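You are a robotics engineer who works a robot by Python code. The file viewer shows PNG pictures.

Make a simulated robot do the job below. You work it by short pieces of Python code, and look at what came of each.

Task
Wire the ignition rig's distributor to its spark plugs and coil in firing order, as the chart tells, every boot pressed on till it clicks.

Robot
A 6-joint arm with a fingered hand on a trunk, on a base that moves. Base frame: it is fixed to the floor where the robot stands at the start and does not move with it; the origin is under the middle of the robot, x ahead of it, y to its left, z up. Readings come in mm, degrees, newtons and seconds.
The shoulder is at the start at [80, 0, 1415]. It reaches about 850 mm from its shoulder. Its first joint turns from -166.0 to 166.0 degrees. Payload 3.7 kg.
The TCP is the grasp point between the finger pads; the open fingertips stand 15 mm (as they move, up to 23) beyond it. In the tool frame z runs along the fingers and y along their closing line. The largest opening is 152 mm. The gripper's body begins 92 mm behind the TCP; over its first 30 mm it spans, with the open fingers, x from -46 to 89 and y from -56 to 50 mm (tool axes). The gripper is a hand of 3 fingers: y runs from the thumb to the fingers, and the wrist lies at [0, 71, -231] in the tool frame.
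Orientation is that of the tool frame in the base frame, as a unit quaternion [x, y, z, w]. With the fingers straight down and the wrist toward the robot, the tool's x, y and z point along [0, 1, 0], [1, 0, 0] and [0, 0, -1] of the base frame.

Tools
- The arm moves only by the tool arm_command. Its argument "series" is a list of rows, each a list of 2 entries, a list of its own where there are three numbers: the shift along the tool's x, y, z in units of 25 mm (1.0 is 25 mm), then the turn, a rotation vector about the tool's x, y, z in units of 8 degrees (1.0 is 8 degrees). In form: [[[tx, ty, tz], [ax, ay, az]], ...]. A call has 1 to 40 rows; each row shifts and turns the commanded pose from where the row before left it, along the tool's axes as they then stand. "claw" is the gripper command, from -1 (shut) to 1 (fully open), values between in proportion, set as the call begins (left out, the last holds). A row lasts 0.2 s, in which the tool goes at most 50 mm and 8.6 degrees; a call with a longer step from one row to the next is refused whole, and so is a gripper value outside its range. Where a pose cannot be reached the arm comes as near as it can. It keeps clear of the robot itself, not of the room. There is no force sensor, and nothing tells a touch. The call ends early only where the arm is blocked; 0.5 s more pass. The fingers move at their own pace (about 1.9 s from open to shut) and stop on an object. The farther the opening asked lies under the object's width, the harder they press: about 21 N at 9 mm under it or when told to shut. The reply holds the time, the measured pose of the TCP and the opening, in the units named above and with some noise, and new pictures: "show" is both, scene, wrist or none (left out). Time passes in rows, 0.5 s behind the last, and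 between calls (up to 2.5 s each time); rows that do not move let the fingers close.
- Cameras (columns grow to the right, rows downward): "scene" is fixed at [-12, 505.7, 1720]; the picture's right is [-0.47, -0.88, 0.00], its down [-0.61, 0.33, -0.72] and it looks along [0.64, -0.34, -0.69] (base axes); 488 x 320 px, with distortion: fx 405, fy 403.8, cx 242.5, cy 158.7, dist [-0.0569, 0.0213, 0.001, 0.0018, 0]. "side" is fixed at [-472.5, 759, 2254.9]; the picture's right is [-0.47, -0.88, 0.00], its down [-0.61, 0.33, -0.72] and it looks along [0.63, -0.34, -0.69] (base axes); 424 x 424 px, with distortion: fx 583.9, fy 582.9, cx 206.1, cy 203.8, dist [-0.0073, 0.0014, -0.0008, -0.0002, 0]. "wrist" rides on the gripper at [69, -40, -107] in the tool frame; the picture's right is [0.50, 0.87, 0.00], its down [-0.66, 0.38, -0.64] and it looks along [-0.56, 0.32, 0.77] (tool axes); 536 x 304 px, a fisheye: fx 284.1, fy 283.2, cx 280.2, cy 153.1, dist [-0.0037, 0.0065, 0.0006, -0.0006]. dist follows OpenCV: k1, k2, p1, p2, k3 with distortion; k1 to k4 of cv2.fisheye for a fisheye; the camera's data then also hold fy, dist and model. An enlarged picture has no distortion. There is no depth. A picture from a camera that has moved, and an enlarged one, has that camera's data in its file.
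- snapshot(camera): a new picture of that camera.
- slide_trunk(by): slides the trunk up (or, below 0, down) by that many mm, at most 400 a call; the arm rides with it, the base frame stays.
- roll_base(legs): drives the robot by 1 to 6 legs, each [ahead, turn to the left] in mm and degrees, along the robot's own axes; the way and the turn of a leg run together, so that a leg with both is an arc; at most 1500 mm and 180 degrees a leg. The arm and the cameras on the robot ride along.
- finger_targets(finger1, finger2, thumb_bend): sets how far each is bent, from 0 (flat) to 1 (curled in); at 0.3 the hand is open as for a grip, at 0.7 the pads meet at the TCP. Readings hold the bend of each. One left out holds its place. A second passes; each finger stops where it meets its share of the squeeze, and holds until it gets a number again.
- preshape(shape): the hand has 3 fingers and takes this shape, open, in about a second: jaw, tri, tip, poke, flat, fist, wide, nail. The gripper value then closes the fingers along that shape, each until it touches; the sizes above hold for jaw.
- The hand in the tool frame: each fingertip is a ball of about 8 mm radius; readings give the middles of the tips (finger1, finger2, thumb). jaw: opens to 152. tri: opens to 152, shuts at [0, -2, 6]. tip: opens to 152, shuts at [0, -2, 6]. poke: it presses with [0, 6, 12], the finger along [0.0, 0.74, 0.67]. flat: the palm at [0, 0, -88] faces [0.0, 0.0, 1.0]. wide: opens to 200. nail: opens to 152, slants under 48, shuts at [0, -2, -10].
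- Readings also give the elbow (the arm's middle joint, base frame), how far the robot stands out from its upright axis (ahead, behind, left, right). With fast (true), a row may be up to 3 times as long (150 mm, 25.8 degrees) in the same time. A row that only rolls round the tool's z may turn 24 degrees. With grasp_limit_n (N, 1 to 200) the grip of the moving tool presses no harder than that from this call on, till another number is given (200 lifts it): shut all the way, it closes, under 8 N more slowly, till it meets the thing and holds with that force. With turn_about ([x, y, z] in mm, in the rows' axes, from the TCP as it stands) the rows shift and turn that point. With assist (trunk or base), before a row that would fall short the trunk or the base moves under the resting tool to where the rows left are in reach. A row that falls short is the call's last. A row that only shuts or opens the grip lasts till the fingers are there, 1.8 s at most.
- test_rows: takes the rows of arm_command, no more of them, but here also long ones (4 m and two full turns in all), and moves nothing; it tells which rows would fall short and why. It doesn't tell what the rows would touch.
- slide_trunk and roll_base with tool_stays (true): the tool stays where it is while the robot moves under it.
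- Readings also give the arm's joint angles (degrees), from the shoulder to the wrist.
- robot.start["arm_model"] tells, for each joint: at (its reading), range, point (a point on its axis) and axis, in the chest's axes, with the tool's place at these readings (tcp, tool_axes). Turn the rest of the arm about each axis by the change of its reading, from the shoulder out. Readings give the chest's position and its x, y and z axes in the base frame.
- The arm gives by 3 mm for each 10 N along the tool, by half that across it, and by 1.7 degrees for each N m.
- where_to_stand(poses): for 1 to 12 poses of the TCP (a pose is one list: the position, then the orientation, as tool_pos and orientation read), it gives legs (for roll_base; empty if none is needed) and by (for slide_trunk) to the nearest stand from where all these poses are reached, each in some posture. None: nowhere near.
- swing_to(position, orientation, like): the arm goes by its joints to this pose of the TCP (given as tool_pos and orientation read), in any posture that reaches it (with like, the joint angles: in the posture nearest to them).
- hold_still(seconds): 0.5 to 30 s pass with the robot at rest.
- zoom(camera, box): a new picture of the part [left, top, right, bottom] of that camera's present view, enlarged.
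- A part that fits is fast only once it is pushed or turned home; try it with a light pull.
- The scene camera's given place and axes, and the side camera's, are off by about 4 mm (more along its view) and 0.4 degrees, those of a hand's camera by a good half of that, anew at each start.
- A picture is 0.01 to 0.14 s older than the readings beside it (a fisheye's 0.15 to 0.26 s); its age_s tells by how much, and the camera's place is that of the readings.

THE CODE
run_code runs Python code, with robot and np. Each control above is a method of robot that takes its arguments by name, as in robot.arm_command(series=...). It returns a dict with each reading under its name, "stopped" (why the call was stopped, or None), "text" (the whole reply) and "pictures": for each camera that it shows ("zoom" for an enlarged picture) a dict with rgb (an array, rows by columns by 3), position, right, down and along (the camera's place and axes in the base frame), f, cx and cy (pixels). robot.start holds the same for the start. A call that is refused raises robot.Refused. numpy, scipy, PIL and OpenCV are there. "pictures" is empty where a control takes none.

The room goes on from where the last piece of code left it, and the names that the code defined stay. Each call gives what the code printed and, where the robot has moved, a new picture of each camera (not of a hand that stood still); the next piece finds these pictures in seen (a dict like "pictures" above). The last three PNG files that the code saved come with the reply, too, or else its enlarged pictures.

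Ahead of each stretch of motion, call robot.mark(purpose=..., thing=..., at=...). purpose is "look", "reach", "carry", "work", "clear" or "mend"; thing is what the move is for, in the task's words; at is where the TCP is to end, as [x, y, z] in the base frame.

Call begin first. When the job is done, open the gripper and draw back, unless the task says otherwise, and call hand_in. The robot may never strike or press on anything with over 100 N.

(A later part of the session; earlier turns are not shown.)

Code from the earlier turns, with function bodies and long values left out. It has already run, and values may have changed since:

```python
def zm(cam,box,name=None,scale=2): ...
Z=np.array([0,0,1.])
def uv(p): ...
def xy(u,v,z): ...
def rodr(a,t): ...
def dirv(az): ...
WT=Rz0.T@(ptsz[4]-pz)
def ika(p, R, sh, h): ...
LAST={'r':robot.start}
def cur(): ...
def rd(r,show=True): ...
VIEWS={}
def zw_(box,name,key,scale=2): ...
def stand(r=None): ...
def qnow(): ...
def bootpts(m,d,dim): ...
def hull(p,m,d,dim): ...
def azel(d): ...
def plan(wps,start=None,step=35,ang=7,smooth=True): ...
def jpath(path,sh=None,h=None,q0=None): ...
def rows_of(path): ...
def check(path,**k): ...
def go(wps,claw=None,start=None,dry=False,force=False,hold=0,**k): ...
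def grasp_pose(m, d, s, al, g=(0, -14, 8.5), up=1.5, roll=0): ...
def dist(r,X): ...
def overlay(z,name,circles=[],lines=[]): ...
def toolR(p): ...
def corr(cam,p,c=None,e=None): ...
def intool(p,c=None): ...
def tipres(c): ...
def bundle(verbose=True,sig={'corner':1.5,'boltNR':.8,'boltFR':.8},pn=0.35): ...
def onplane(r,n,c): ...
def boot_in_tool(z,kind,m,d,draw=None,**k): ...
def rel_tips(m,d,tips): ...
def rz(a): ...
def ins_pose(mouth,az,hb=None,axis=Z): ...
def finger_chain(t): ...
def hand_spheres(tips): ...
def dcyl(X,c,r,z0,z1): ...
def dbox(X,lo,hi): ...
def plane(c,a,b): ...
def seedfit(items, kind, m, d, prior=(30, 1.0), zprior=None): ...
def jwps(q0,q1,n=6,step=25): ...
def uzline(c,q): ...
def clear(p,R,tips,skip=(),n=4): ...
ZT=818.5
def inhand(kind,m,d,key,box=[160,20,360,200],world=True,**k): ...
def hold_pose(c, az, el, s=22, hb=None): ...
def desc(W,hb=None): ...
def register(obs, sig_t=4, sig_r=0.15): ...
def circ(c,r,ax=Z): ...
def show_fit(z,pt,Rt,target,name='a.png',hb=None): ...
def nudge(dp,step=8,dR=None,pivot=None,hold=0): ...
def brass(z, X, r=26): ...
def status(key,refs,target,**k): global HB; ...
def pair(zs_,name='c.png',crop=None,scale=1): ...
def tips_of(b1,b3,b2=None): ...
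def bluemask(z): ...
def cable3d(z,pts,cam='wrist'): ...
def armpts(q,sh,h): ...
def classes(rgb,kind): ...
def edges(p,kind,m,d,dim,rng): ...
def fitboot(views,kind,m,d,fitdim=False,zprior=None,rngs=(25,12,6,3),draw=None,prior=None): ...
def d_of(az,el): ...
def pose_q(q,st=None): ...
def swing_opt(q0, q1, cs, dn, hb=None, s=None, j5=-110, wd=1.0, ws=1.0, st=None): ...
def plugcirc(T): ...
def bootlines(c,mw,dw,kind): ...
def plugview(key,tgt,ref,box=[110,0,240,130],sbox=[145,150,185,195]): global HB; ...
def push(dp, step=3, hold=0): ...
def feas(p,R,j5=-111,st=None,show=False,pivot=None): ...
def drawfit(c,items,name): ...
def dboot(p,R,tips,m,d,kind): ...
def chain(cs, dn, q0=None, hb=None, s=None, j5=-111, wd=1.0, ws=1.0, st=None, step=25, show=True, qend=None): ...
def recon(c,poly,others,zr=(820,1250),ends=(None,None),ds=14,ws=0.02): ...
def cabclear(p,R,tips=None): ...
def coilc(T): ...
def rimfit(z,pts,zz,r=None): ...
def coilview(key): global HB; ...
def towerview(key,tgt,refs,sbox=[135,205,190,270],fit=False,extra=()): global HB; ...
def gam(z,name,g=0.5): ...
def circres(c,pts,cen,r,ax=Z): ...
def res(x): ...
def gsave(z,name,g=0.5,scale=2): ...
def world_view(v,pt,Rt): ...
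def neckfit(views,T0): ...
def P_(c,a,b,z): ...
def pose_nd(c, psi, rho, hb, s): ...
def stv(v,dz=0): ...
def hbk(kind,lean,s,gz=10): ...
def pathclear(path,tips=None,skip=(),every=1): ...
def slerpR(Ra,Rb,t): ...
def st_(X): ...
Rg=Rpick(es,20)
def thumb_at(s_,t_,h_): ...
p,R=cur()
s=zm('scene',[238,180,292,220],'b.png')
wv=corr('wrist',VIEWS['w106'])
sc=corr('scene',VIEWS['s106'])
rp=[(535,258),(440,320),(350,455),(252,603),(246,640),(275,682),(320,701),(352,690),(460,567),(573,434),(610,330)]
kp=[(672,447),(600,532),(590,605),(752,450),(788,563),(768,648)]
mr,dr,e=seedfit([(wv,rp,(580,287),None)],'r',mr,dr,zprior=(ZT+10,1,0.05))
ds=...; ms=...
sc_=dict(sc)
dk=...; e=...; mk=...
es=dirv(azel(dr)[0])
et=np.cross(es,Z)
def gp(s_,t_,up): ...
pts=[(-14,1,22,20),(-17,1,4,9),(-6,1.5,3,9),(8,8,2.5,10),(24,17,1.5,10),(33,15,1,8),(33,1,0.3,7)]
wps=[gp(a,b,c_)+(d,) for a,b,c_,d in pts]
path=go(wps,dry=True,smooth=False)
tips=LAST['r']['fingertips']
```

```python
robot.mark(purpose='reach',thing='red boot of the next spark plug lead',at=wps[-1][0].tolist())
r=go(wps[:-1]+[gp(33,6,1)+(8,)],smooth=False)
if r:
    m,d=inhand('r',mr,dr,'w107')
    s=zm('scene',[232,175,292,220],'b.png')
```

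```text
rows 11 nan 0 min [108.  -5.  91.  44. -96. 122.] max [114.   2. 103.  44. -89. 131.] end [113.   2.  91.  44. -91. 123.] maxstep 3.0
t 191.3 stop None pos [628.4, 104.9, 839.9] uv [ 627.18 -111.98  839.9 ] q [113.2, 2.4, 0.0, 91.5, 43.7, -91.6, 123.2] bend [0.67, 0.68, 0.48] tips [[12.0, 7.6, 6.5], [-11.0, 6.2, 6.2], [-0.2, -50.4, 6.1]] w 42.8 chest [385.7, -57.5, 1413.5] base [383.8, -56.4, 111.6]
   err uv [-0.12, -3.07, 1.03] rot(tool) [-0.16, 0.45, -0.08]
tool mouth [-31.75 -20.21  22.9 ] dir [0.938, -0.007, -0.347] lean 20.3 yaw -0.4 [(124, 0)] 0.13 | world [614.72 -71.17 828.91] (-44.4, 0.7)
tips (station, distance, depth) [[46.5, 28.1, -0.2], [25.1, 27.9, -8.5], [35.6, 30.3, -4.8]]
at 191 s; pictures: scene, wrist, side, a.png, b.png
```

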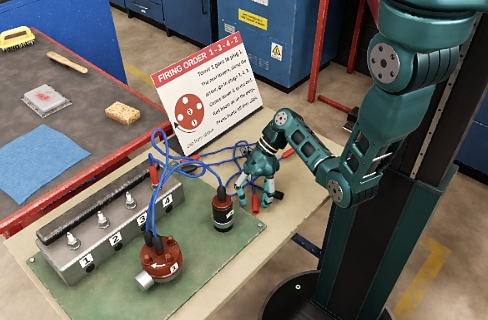

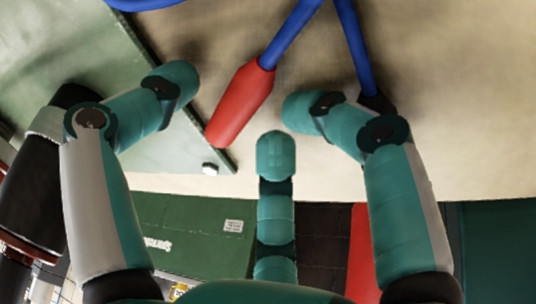

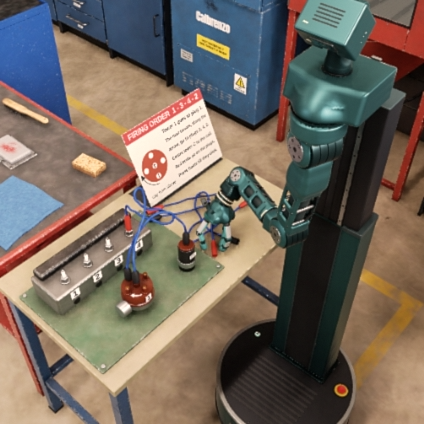

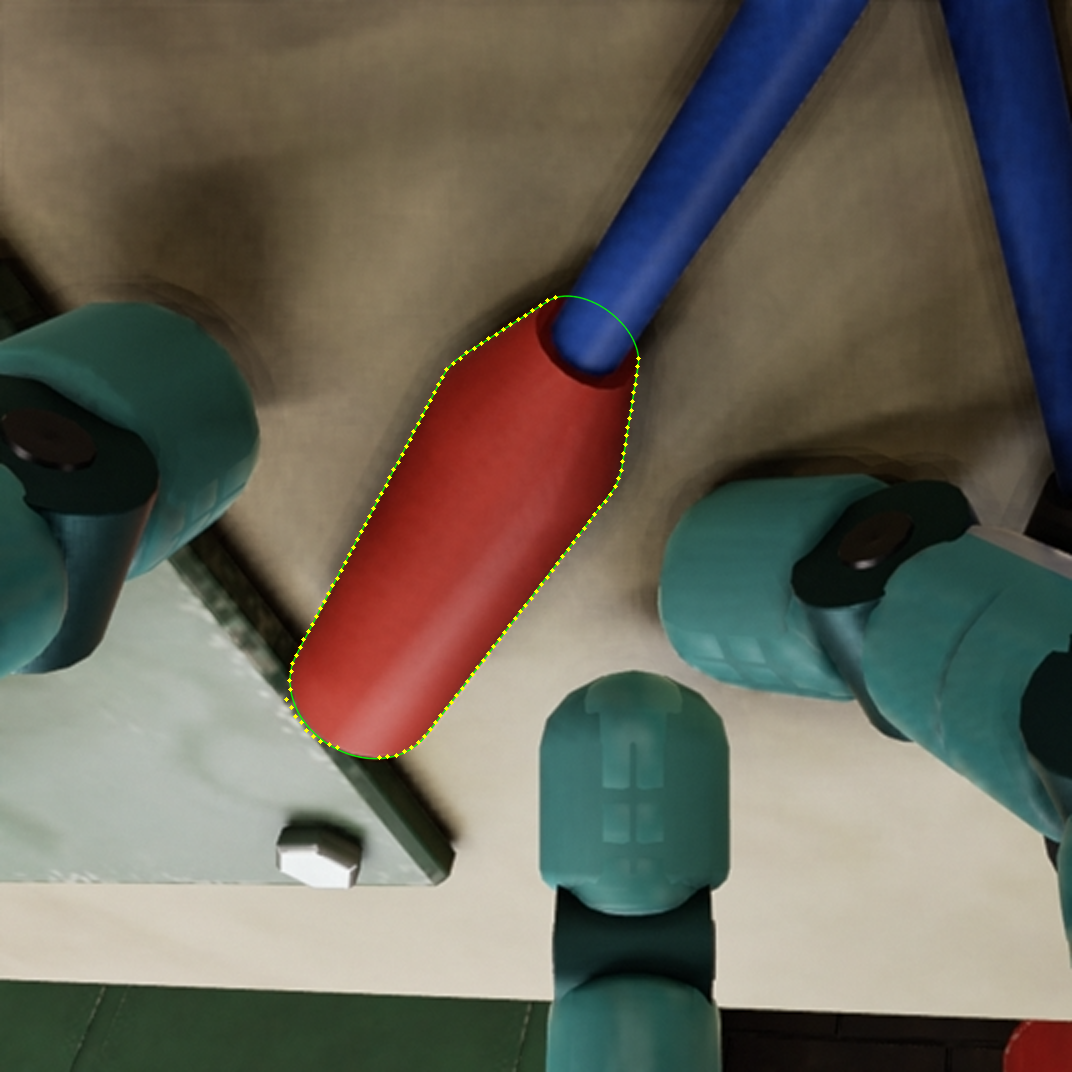

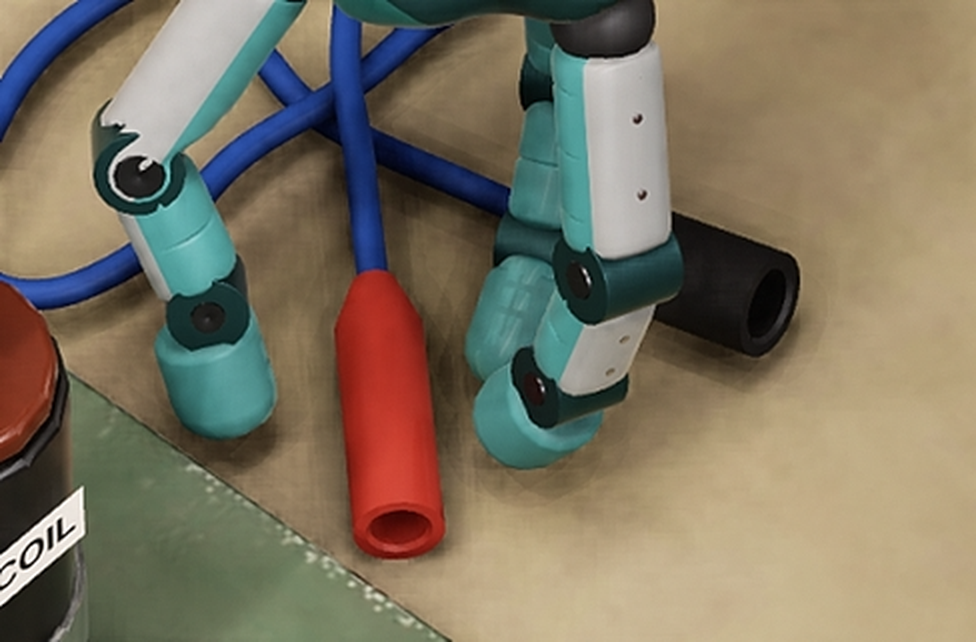

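```python
p,R=cur(); mr,dr=p+R@m,R@d
go([(p-et*7.5-es*1.5+Z*0.3,R,8)])
rd(robot.finger_targets(finger1=0.688,finger2=0.688,thumb_bend=0.76))
m,d=inhand('r',mr,dr,'w108'); HB={'m':m,'d':d,'kind':'r'}
s=zm('scene',[232,175,292,220],'b.png')
```

```text
rows 1 nan 0 min [112.   2.  91.  44. -92. 123.] max [113.   3.  92.  44. -91. 124.] end [112.   3.  91.  44. -91. 124.] maxstep 1.0
t 192.0 stop None pos [630.3, 112.7, 838.2] uv [ 631.58 -105.27  838.2 ] q [112.0, 2.6, 0.0, 91.1, 43.7, -90.6, 123.8] bend [0.69, 0.68, 0.48] tips [[10.0, 4.6, 5.9], [-11.0, 6.2, 6.2], [0.4, -48.6, 6.0]] w 41.1 chest [386.0, -57.4, 1413.5] base [383.8, -56.4, 111.6]
   err uv [0.17, 0.34, -2.0] rot(tool) [0.0, 0.0, -0.0]
t 192.9 stop None pos [629.8, 112.8, 838.1] uv [ 631.15 -105.    838.1 ] q [112.0, 2.6, 0.0, 91.0, 43.8, -90.6, 123.8] bend [0.68, 0.68, 0.57] tips [[9.6, 6.1, 5.4], [-11.0, 6.2, 6.2], [-0.1, -35.5, 7.2]] w 27.8 chest [385.7, -57.5, 1413.5] base [383.8, -56.4, 111.6]
tool mouth [-30.36 -12.54  21.44] dir [0.937, -0.007, -0.351] lean 20.5 yaw -0.4 [(116, 9)] 0.15 | world [614.58 -70.89 828.07] (-44.4, 0.9)
tips (station, distance, depth) [[42.9, 18.9, -1.0], [23.3, 20.3, -7.5], [33.5, 22.9, -2.7]]
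at 193 s; pictures: scene, wrist, side, a.png, b.png
```

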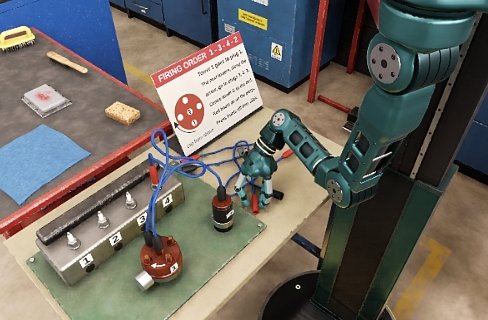

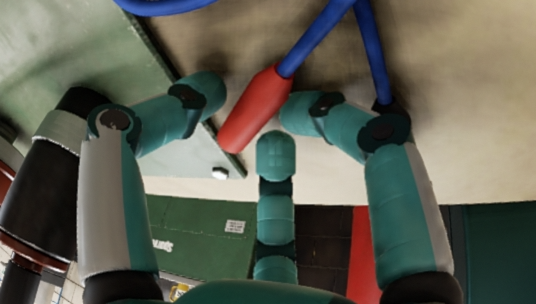

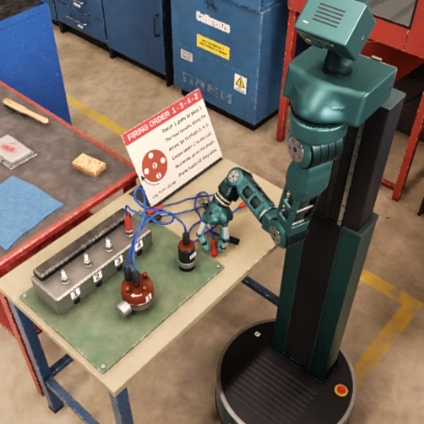

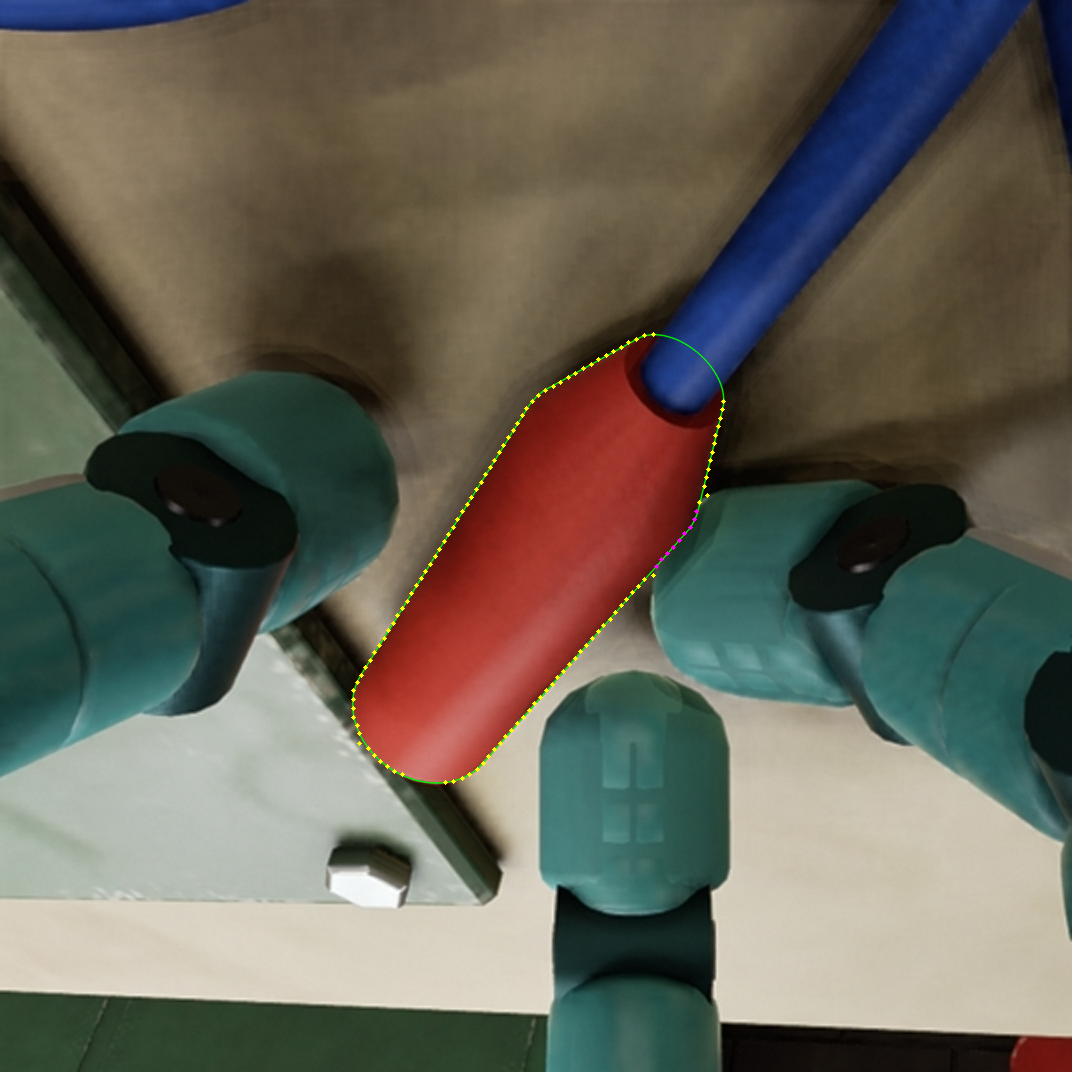

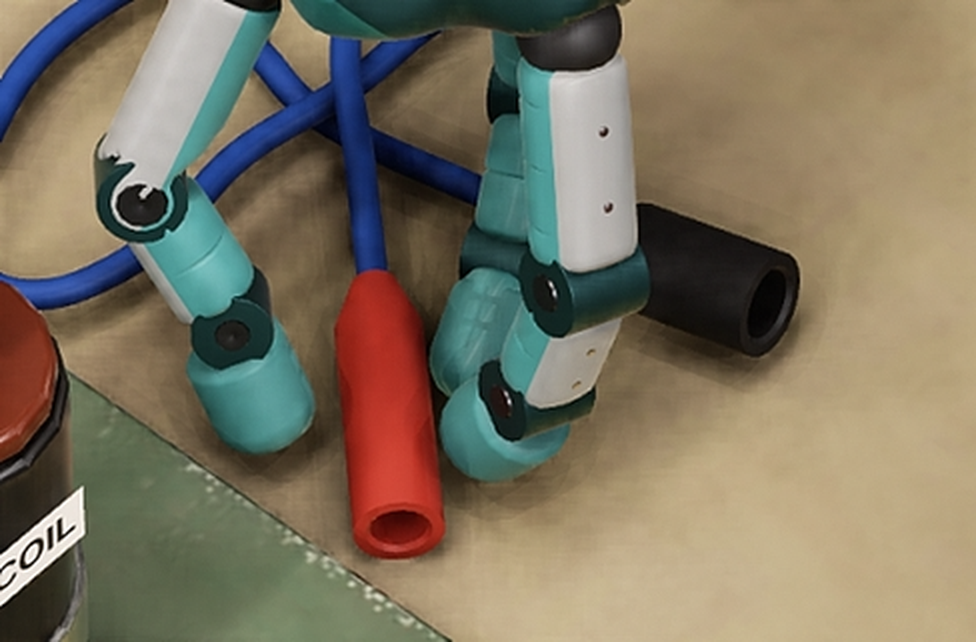

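```python
rd(robot.finger_targets(thumb_bend=0.76))
m,d=inhand('r',mr,dr,'w108'); HB={'m':m,'d':d,'kind':'r'}
```

```text
t 194.1 stop None pos [630.0, 113.0, 839.4] uv [ 631.4  -104.88  839.4 ] q [112.0, 2.7, 0.0, 91.2, 43.8, -90.6, 123.9] bend [0.68, 0.67, 0.66] tips [[10.7, 5.9, 7.5], [-10.6, 7.0, 6.4], [0.3, -22.2, 10.1]] w 14.7 chest [385.3, -58.0, 1413.6] base [383.8, -56.4, 111.6]
tool mouth [-19.66 -15.76  10.73] dir [0.922, 0.14, -0.36] lean 21.1 yaw 8.7 [(27, 0)] 1.44 | world [626.81 -78.12 835.87] (-52.9, 1.7)
tips (station, distance, depth) [[32.2, 19.1, 8.0], [13.1, 21.1, -0.7], [17.7, 11.2, 6.7]]
at 194 s; pictures: scene, wrist, side, a.png
```

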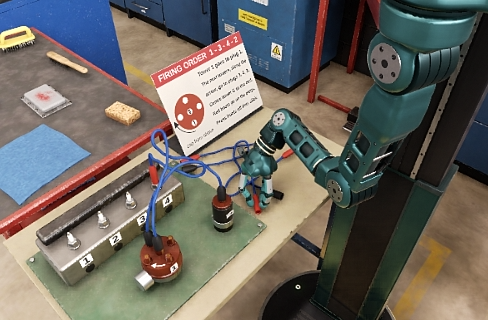

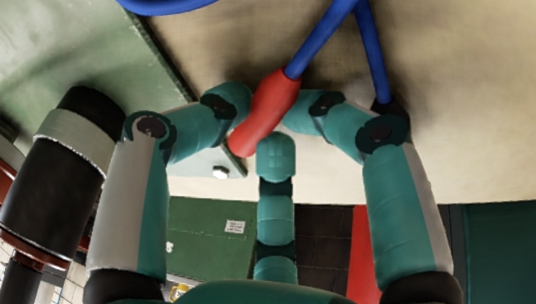

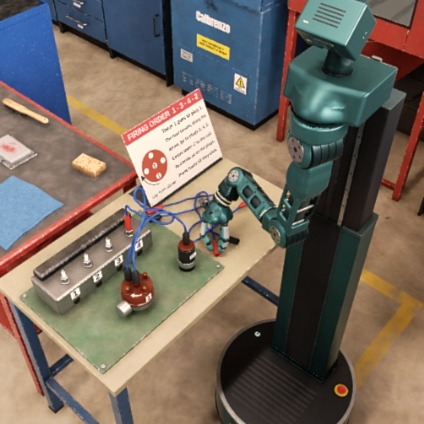

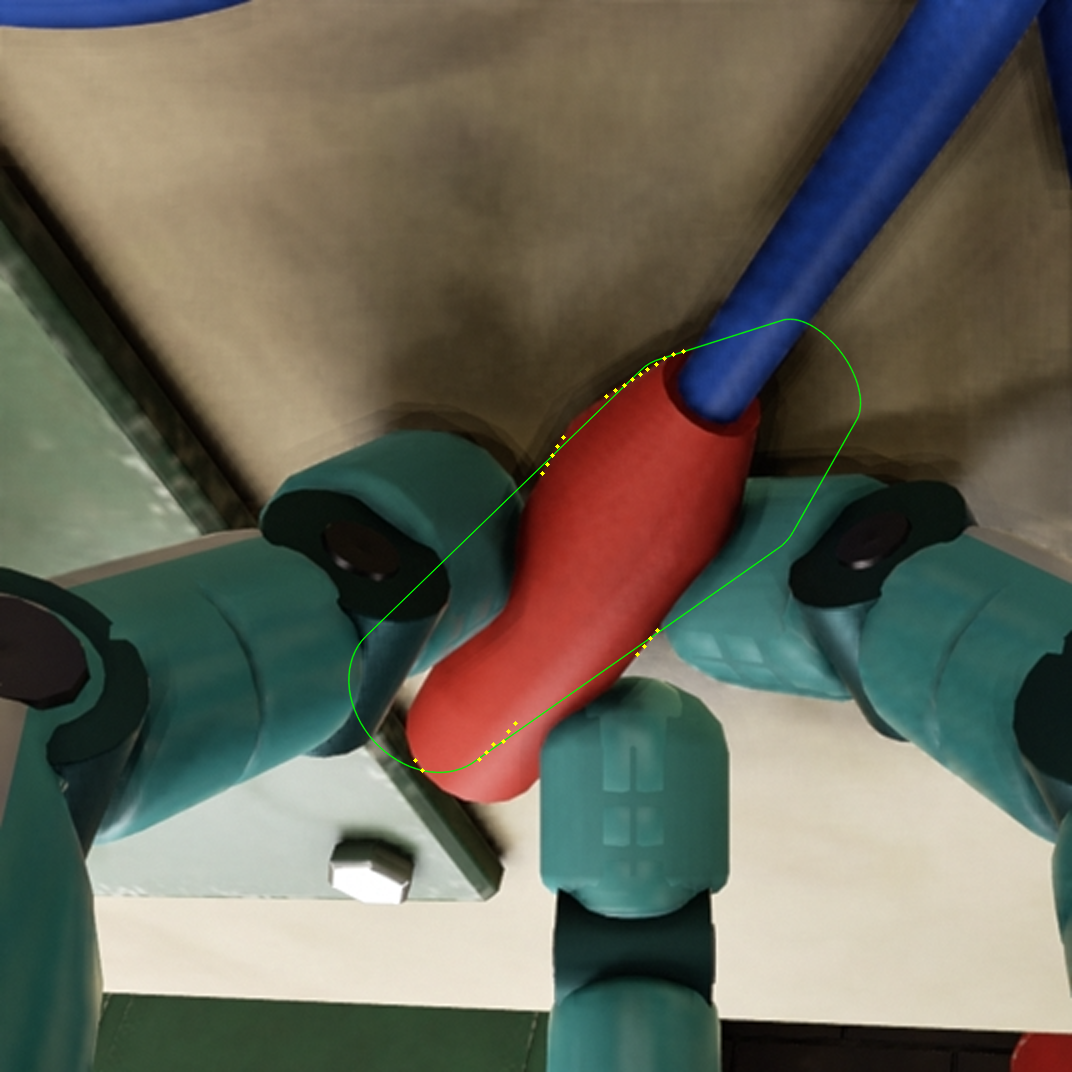

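```python
def handfit(key,pts,neck,mouth=None,kind='r',m0=None,d0=None,prior=(4,0.15)):
    global HB
    v=intool(VIEWS[key]); m,d,e=seedfit([(v,pts,neck,mouth)],kind,HB['m'] if m0 is None else m0,HB['d'] if d0 is None else d0,prior=prior)
    drawfit(v,[(kind,m,d)],'a.png'); HB={'m':m,'d':d,'kind':kind}
    print('m',m.round(1),'d',d.round(3).tolist(),'lean',round(float(np.degrees(np.arcsin(-d[2]))),1),'yaw',round(float(np.degrees(np.arctan2(d[1],d[0]))),1),'e',e,rel_tips(m,d,LAST['r']['fingertips']))
p,R=cur()
handfit('w108',[(412,700),(407,730),(420,770),(455,797),(495,802),(530,790),(667,360),(590,405),(760,405),(752,460)],(714,392),m0=np.array([-30.4,-8,21.4]),d0=np.array([0.937,0,-0.35]))
s=zm('scene',[175,120,305,220],'b.png')
```

```text
m [-30.3  -5.5  21.3] d [0.94, -0.059, -0.335] lean 19.6 yaw -3.6 e 0.49 [[42.5, 14.0, 0.8], [22.8, 15.7, -7.4], [33.5, 14.7, -0.3]]
at 194 s; pictures: a.png, b.png
```

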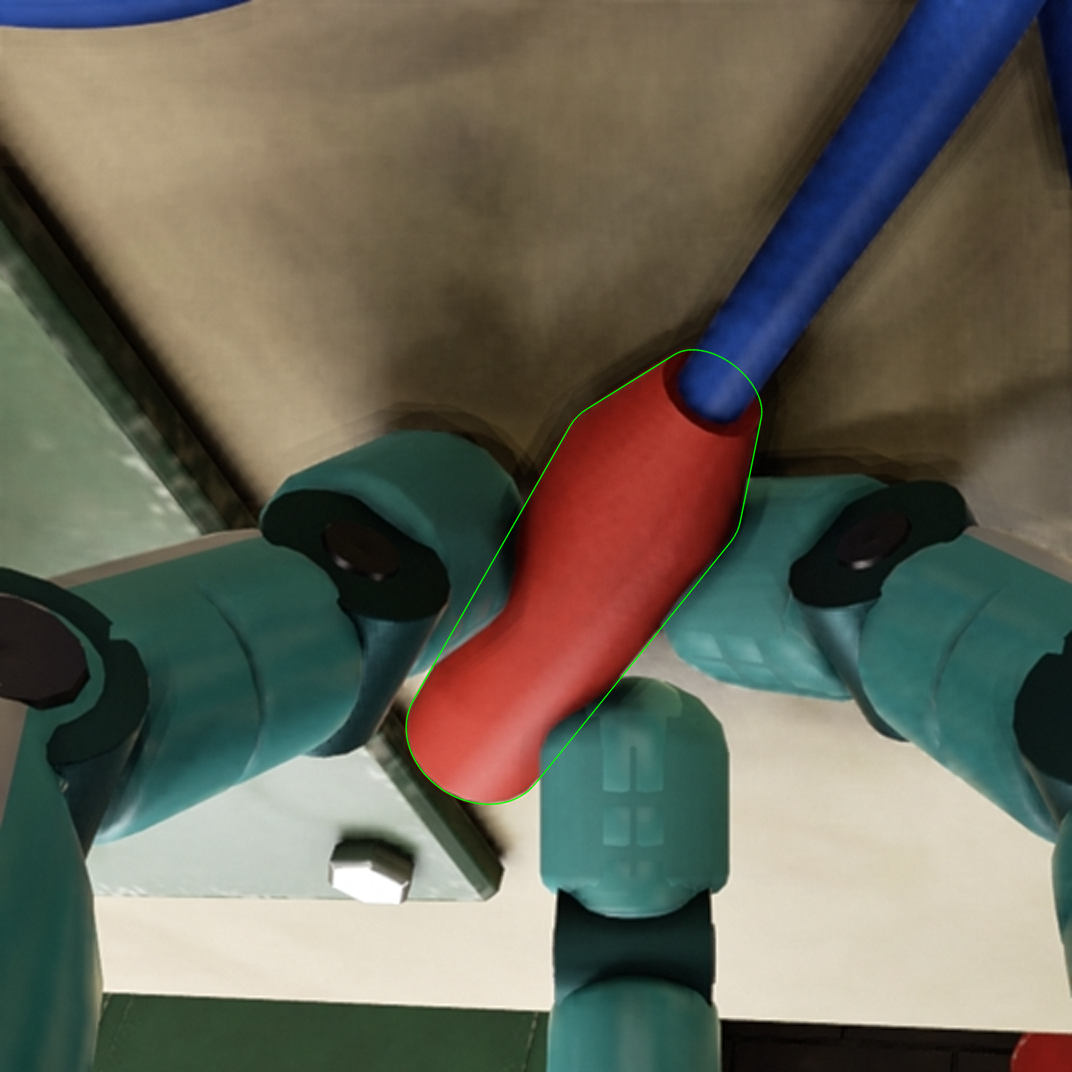

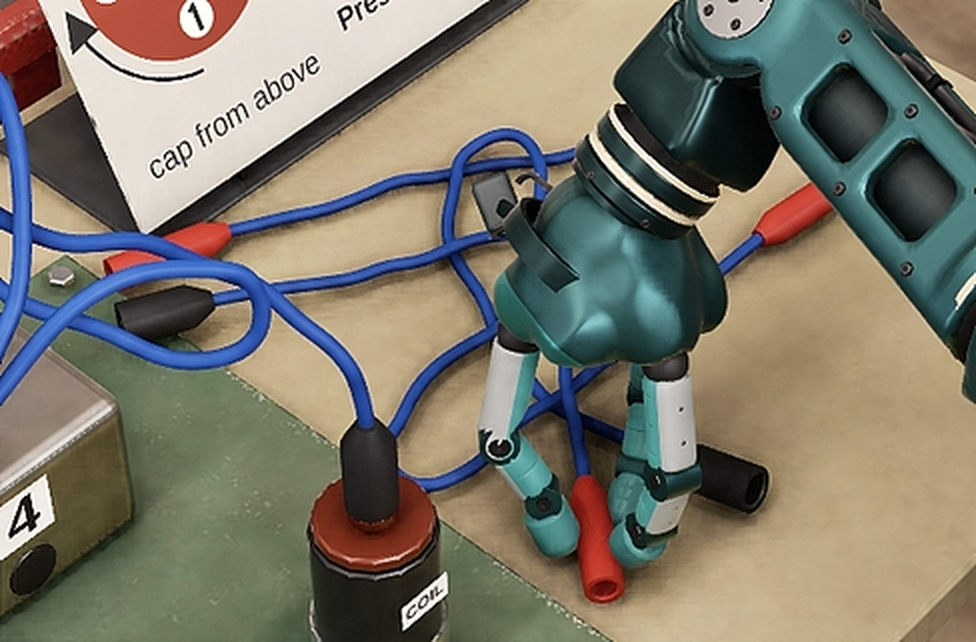

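```python
K=[((634,-125,885),-34,-3),((628,-190,945),-18,-8),((640,-270,990),5,-15),((685,-340,1025),32,-25),((750,-380,1060),58,-38),((810,-375,1110),80,-52),((835,-330,1190),95,-68),((830,-280,1280),105,-80),((810,-250,1360),110,-86)]
cs=[xy(*k[0]) for k in K]; dn=[d_of(k[1],k[2]) for k in K]
W,Q=chain(cs,dn,s=33,qend=np.array([90,15,110,-90,-70,-20.]),step=35)
path=go(W,dry=True)
```

```text
[ 111.   33.   41.   42. -105.  139.] [ 633. -125.  885.] (-39.7, 30.5) z (-143.7, -15.3) wrist [ 782.   35. 1013.] [('P4', 15.5)]
[ 107.   47.   22.   19. -110.  142.] [ 627. -190.  946.] (-15.2, 24.0) z (-131.6, 9.4) wrist [759.  25. 970.] [('block', 17.4)]
[  99.   47.   22.  -18. -111.  137.] [ 639. -270.  990.] (20.7, 14.6) z (-110.2, 38.9) wrist [666. -42. 883.] [('can', -20.8)]
[  95.   41.   22.  -53. -103.  124.] [ 684. -340. 1026.] (52.8, -5.1) z (-69.1, 60.7) wrist [ 584. -189.  848.] [('table', -25.4)]
[ 98.  36.  22. -82. -91. 113.] [ 750. -380. 1060.] (78.4, -23.8) z (-9.4, 60.8) wrist [ 569. -337.  888.] [('table', 14.2)]
[ 102.   34.   22. -107.  -85.  106.] [ 810. -375. 1110.] (99.1, -40.4) z (25.2, 47.5) wrist [ 601. -424.  976.] [('table', 102.5)]
[ 104.   33.   31. -127.  -87.  102.] [ 835. -330. 1190.] (110.7, -60.0) z (46.1, 36.0) wrist [ 635. -443. 1083.] [('chart', 99.9)]
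[ 105.   31.   46. -141.  -86.   98.] [ 830. -280. 1280.] (107.5, -77.9) z (56.9, 27.6) wrist [ 645. -425. 1185.] [('chart', 112.7)]
[ 106.   31.   63. -148.  -82.   92.] [ 810. -250. 1360.] (30.3, -86.3) z (59.4, 22.8) wrist [ 629. -402. 1270.] [('chart', 143.3)]
rows 45 nan 22 min [ 75.   3.  18. -27. -99. 124.] max [143.  33. 102. 134. -59. 233.] end [138.  28. 102.  86. -59. 233.] maxstep 14.0
at 194 s; pictures: none, as the robot has not moved
```

```python
def frame_from(c,dw,phi,hb,s):
    # boot axis along dw, station s at c; phi: roll of the hand about the axis (0: hand above / fingers as far down as can be)
    az,el=azel(dw); hdir=dirv(az); e=np.radians(el); f=hdir*np.sin(e)-Z*np.cos(e); f=rodr(dw,np.radians(phi))@f
    d=hb['d']; g=np.array([0,0,1.])-d*d[2]; g/=np.linalg.norm(g)
    R=np.stack([dw,f,np.cross(dw,f)],1)@np.stack([d,g,np.cross(d,g)],1).T
    return c-R@(hb['m']+d*s),R
def okq(q,j1=126): return -160<q[0]<j1 and -60<q[1]<120 and 20<q[2]<142 and abs(q[3])<160 and -111<q[4]<50 and abs(q[5])<167
def dp_plan(K,q0=None,hb=None,s=33,st=None,qend=None,dazs=(-16,-8,0,8,16),dels=(-10,0,10,20,30),wdev=0.6,show=True,step=35):
    hb=hb or HB; st=st or stand(); q0=qnow() if q0 is None else q0; L=[]
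    for c,az,el in K:
        c=xy(*c); d0=d_of(az,el); C=[]
        for da in dazs:
            for de in dels:
                dw=d_of(az+da/max(0.3,np.cos(np.radians(el))),np.clip(el+de,-89,89)); dev=np.degrees(np.arccos(np.clip(dw@d0,-1,1)))
                for phi in range(-180,180,10):
                    p,R=frame_from(c,dw,phi,hb,s)
                    if (p+R@WT)[2]<ZT+90: continue
                    for q in ika(p,R,*st):
                        if okq(q): C.append((q,p,R,wdev*dev**2))
        if not C: print('no pose at',uv(c)); return None
        L.append(C)
    A=np.zeros(1); Qp=q0[None]; B=[]
    for C in L:
        Q=np.array([x[0] for x in C]); M=A[:,None]+((Qp[:,None]-Q[None])**2).sum(2); B.append(M.argmin(0)); A=M.min(0)+np.array([x[3] for x in C]); Qp=Q
    if qend is not None: A=A+((Qp-qend)**2).sum(1)
    j=[int(A.argmin())]
    for b in B[:0:-1]: j.append(int(b[j[-1]]))
    W=[];Qs=[]
    for C,i in zip(L,j[::-1]):
        q,p,R,_=C[i]; W.append((p,R,step)); Qs.append(q)
        if show: print(q.round(),uv(p+R@(hb['m']+hb['d']*s)).round(),azel(R@hb['d']),'z',azel(R[:,2]),'wrist',uv(p+R@WT).round(),list(clear(p,R,LAST['r']['fingertips'],n=1).items()))
    return W,np.array(Qs)
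W,Q=dp_plan(K,qend=np.array([90,15,110,-90,-70,-20.]))
```

```text
[  98.    8.  102.   23. -107.  129.] [ 634. -125.  885.] (-26.0, 7.0) z (-150.9, -66.9) wrist [ 677. -140. 1134.] [('table', 53.0)]
[  85.    3.  114.  -12. -111.  121.] [ 628. -190.  945.] (-9.9, 22.0) z (-106.6, -43.4) wrist [ 642.  -65. 1165.] [('chart', 44.0)]
[  87.    1.  115.  -29. -108.   93.] [ 640. -270.  990.] (13.3, 15.0) z (-91.9, -23.5) wrist [ 629.  -79. 1156.] [('coil', 123.7)]
[ 94.   2. 109. -42. -99.  63.] [ 685. -340. 1025.] (32.0, -5.0) z (-78.6, -7.7) wrist [ 645. -115. 1134.] [('coil', 144.5)]
[100.   7. 101. -53. -90.  35.] [ 750. -380. 1060.] (47.8, -28.0) z (-64.1, 0.7) wrist [ 674. -148. 1128.] [('table', 156.1)]
[ 99.  12.  98. -66. -84.  10.] [ 810. -375. 1110.] (67.0, -52.0) z (-50.5, 3.8) wrist [ 701. -149. 1144.] [('chart', 115.7)]
[ 94.  13. 104. -78. -81.  -3.] [ 835. -330. 1190.] (73.6, -68.0) z (-42.0, 10.9) wrist [ 702. -115. 1177.] [('chart', 104.3)]
[ 88.  14. 116. -85. -78. -20.] [ 830. -280. 1280.] (78.3, -80.0) z (-34.7, 15.9) wrist [ 679.  -83. 1232.] [('chart', 121.6)]
[ 83.  19. 124. -91. -78. -34.] [ 810. -250. 1360.] (56.7, -86.0) z (-34.7, 19.5) wrist [ 664.  -55. 1290.] [('chart', 44.0)]
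at 194 s; pictures: none, as the robot has not moved
```

```python
p,R=cur()
W1=[(p+Z*18,R,12)]+W[:6]
path=go(W1,dry=True); print(pathclear(path[2:]))
if path:
    robot.mark(purpose='carry',thing='spark plug lead 3, unhooking it from the pile',at=W1[-1][0].tolist())
    go(W1)
    s=zm('scene',[175,90,335,220],'b.png'); s2=zm('side',[140,130,290,270],'c.png'); z=zw_([160,20,360,200],'a.png','w109')
```

```text
rows 26 nan 0 min [  85.    1.   91.  -66. -111.   10.] max [112.  12. 115.  44. -84. 129.] end [ 99.  12.  98. -66. -84.  10.] maxstep 8.0
[('table', (24.7, 0)), ('board', (32.7, 0)), ('chart', (44.0, 8)), ('can', (61.4, 2)), ('cab_b', (63, 4)), ('coil', (70.8, 4)), ('cab_e', (94, 8))]
rows 26 nan 0 min [  85.    1.   91.  -66. -111.   10.] max [112.  12. 115.  44. -84. 129.] end [ 99.  12.  98. -66. -84.  10.] maxstep 8.0
t 200.5 stop None pos [882.0, -72.3, 1112.2] uv [ 806.64 -363.98 1112.2 ] q [99.4, 11.9, 0.0, 97.9, -65.5, -84.1, 10.4] bend [0.68, 0.68, 0.67] tips [[12.4, 7.6, 4.7], [-11.4, 5.3, 6.8], [0.2, -21.4, 9.6]] w 15.4 chest [385.9, -57.3, 1413.5] base [383.8, -56.4, 111.6]
   err uv [-0.76, -0.49, -2.39] rot(tool) [-0.15, -0.03, 0.03]
at 202 s; pictures: scene, wrist, side, b.png, c.png, a.png
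```

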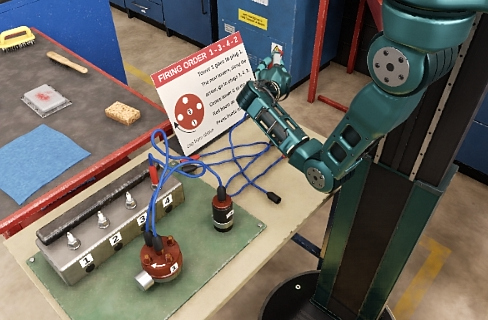

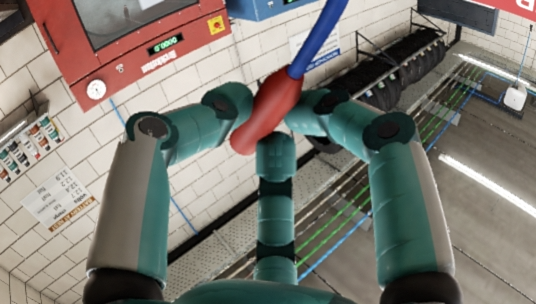

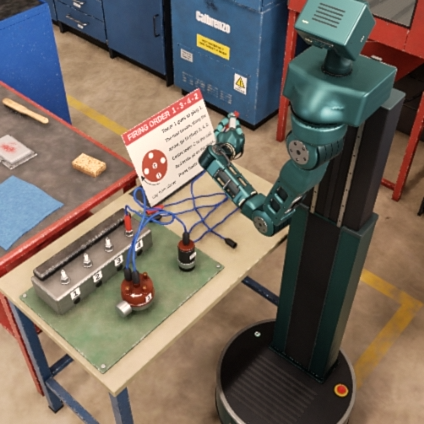

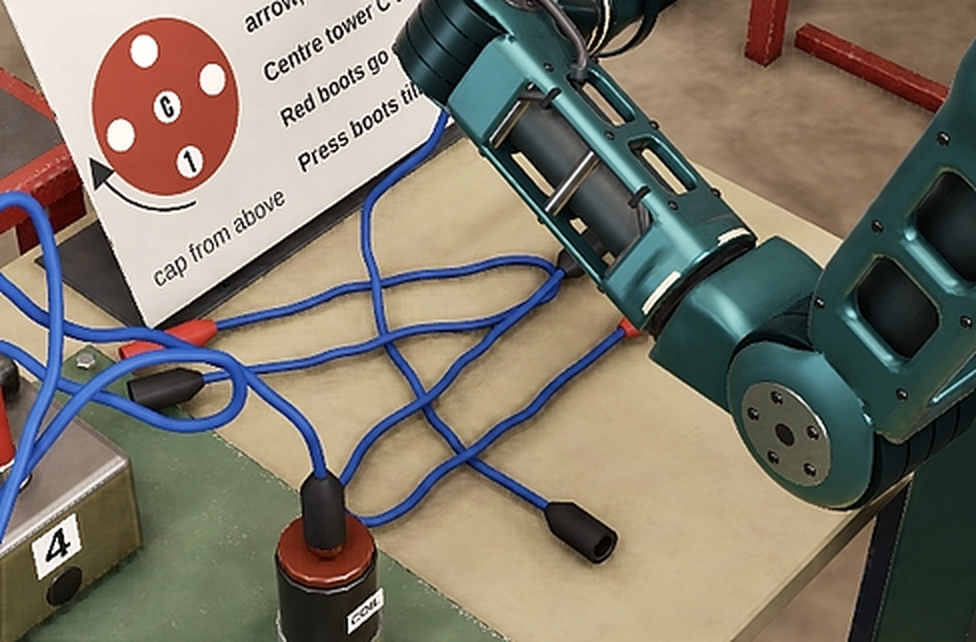

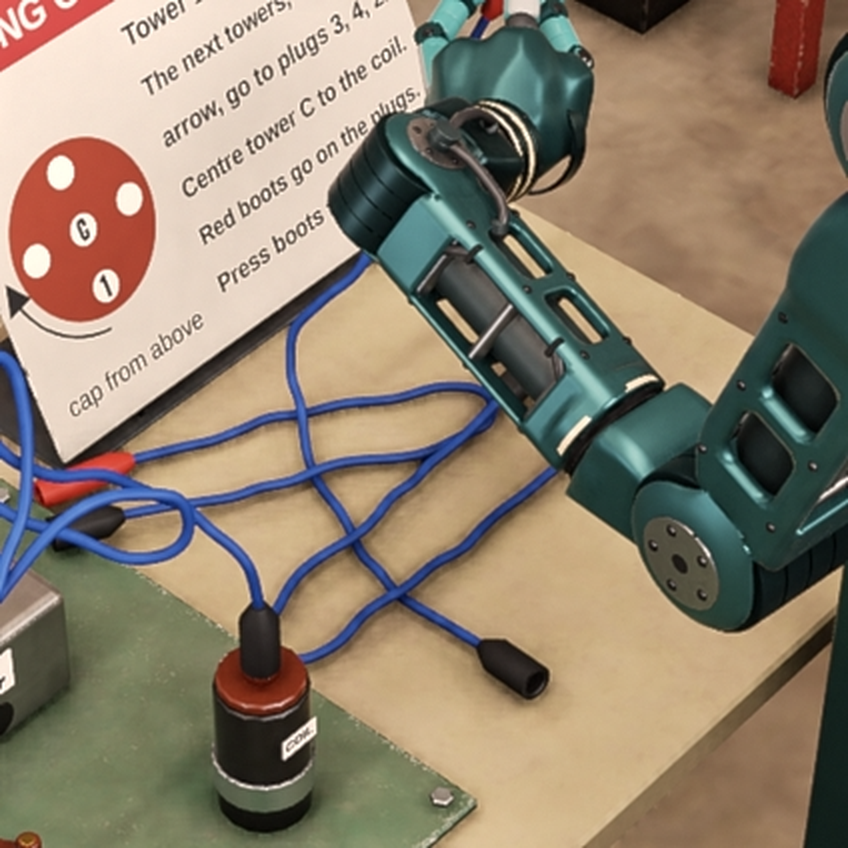

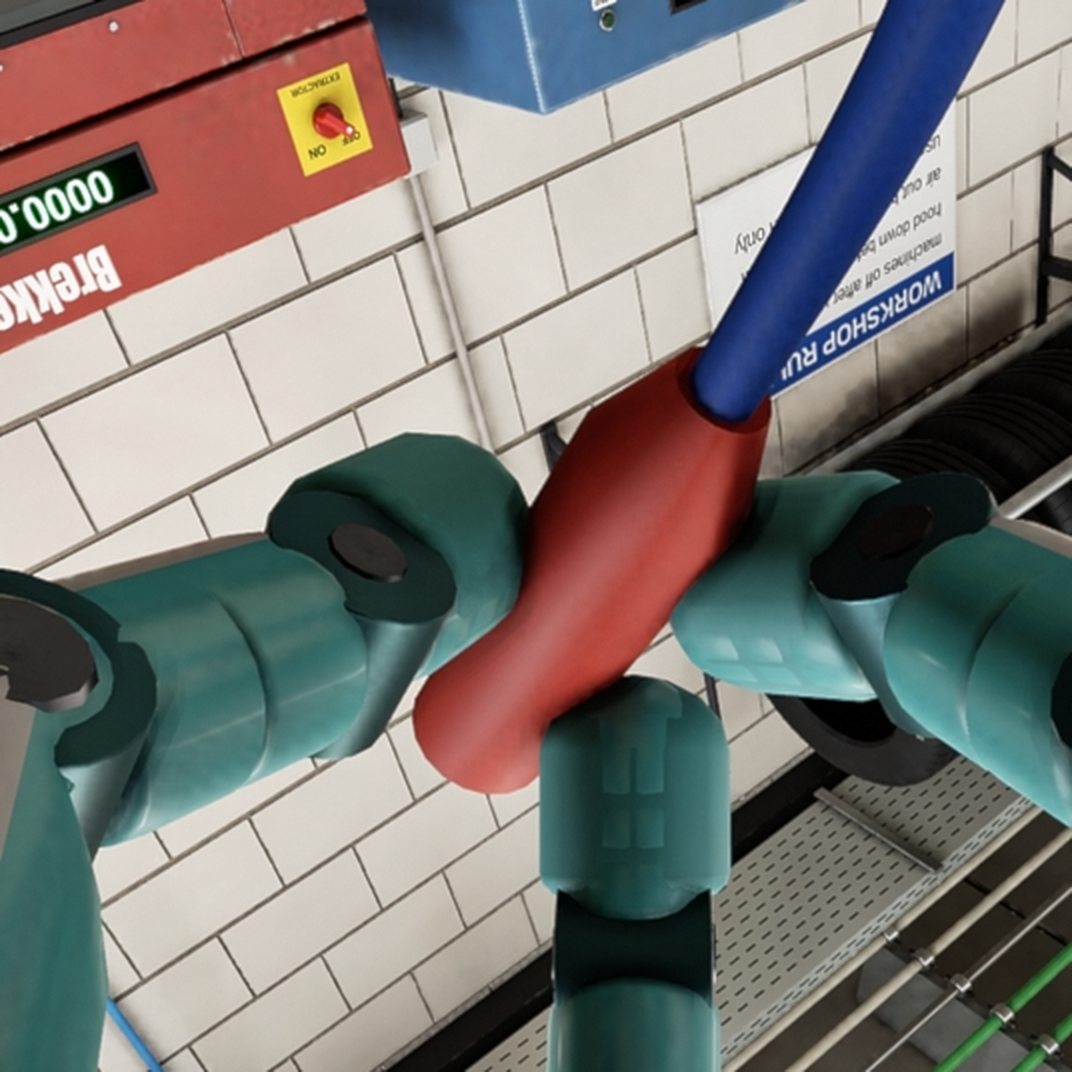

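```python
K2=[((840,-335,1190),80,-68),((850,-300,1270),85,-80),((845,-275,1340),85,-86)]
W,Q=dp_plan(K2,qend=np.array([88,20,115,-90,-78,-30.]),step=25)
robot.mark(purpose='carry',thing='spark plug lead 3, drawing it out of the pile',at=W[-1][0].tolist())
if go(W):
    s=zm('scene',[175,70,335,220],'b.png'); s2=zm('side',[140,110,290,270],'c.png')
```

```text
[ 94.  16. 102. -78. -85.  -7.] [ 840. -335. 1190.] (80.0, -68.0) z (-44.6, 7.7) wrist [ 717. -114. 1188.] [('chart', 97.7)]
[ 91.  18. 109. -85. -78. -18.] [ 850. -300. 1270.] (85.0, -80.0) z (-37.6, 14.4) wrist [ 708.  -95. 1227.] [('chart', 99.9)]
[ 88.  21. 115. -91. -75. -28.] [ 845. -275. 1340.] (85.0, -89.0) z (-35.3, 19.1) wrist [ 702.  -79. 1268.] [('chart', 113.1)]
rows 11 nan 0 min [ 88.  12.  98. -91. -85. -28.] max [ 99.  21. 115. -66. -75.  11.] end [ 88.  21. 115. -91. -75. -28.] maxstep 5.0
t 205.6 stop None pos [882.2, 33.2, 1340.1] uv [ 842.22 -264.66 1340.1 ] q [88.3, 20.9, 0.0, 115.0, -90.8, -74.9, -29.2] bend [0.68, 0.68, 0.67] tips [[12.4, 7.6, 4.7], [-11.4, 5.3, 6.8], [0.2, -21.4, 9.6]] w 15.4 chest [385.8, -57.3, 1413.5] base [383.8, -56.4, 111.6]
   err uv [1.19, -1.51, 2.18] rot(tool) [0.18, 0.47, 0.1]
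at 206 s; pictures: scene, wrist, side, b.png, c.png
```

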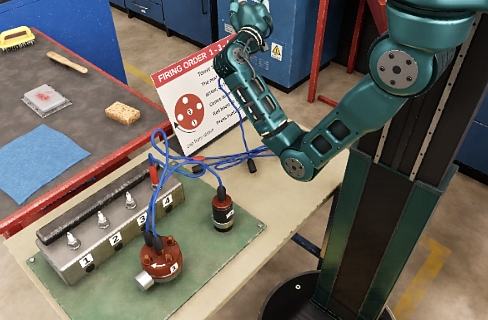

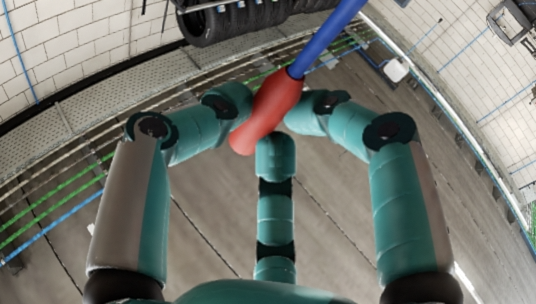

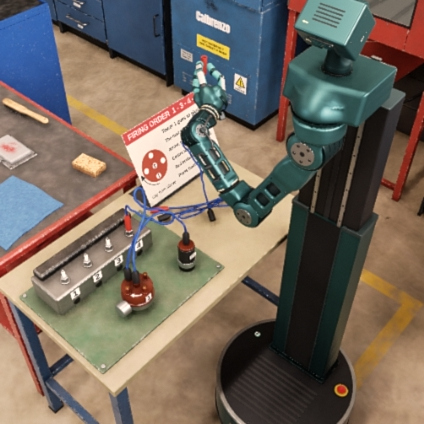

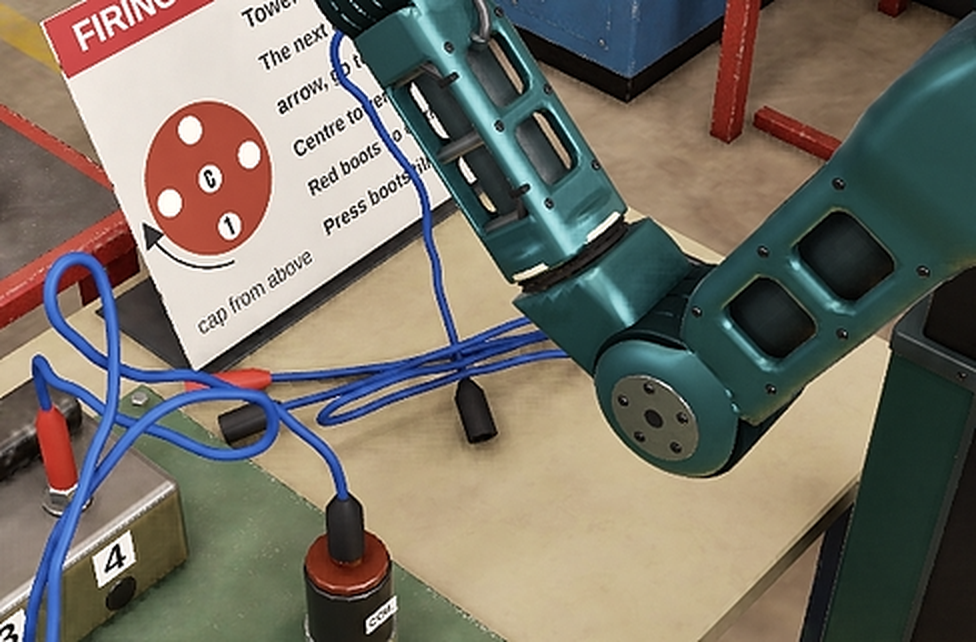

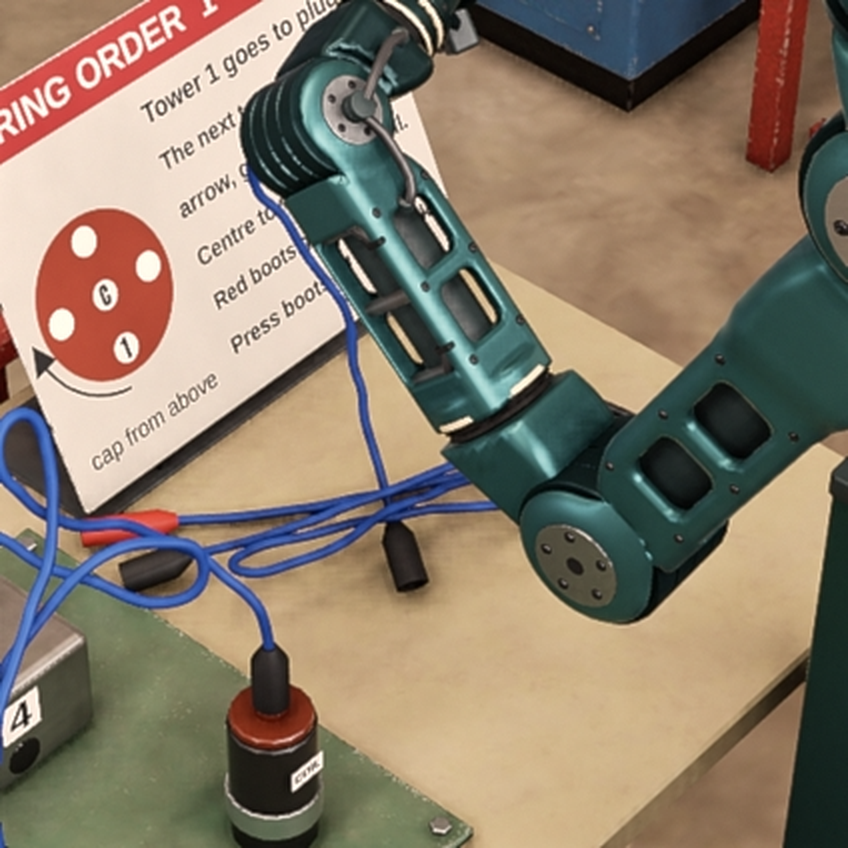

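```python
s=zm('scene',[200,135,280,185],'a.png'); s2=zm('side',[165,180,245,230],'b.png')
c=corr('scene',s); c2=corr('side',s2); VIEWS['s110']=s; VIEWS['d110']=s2
```

```text
at 206 s; pictures: a.png, b.png
```

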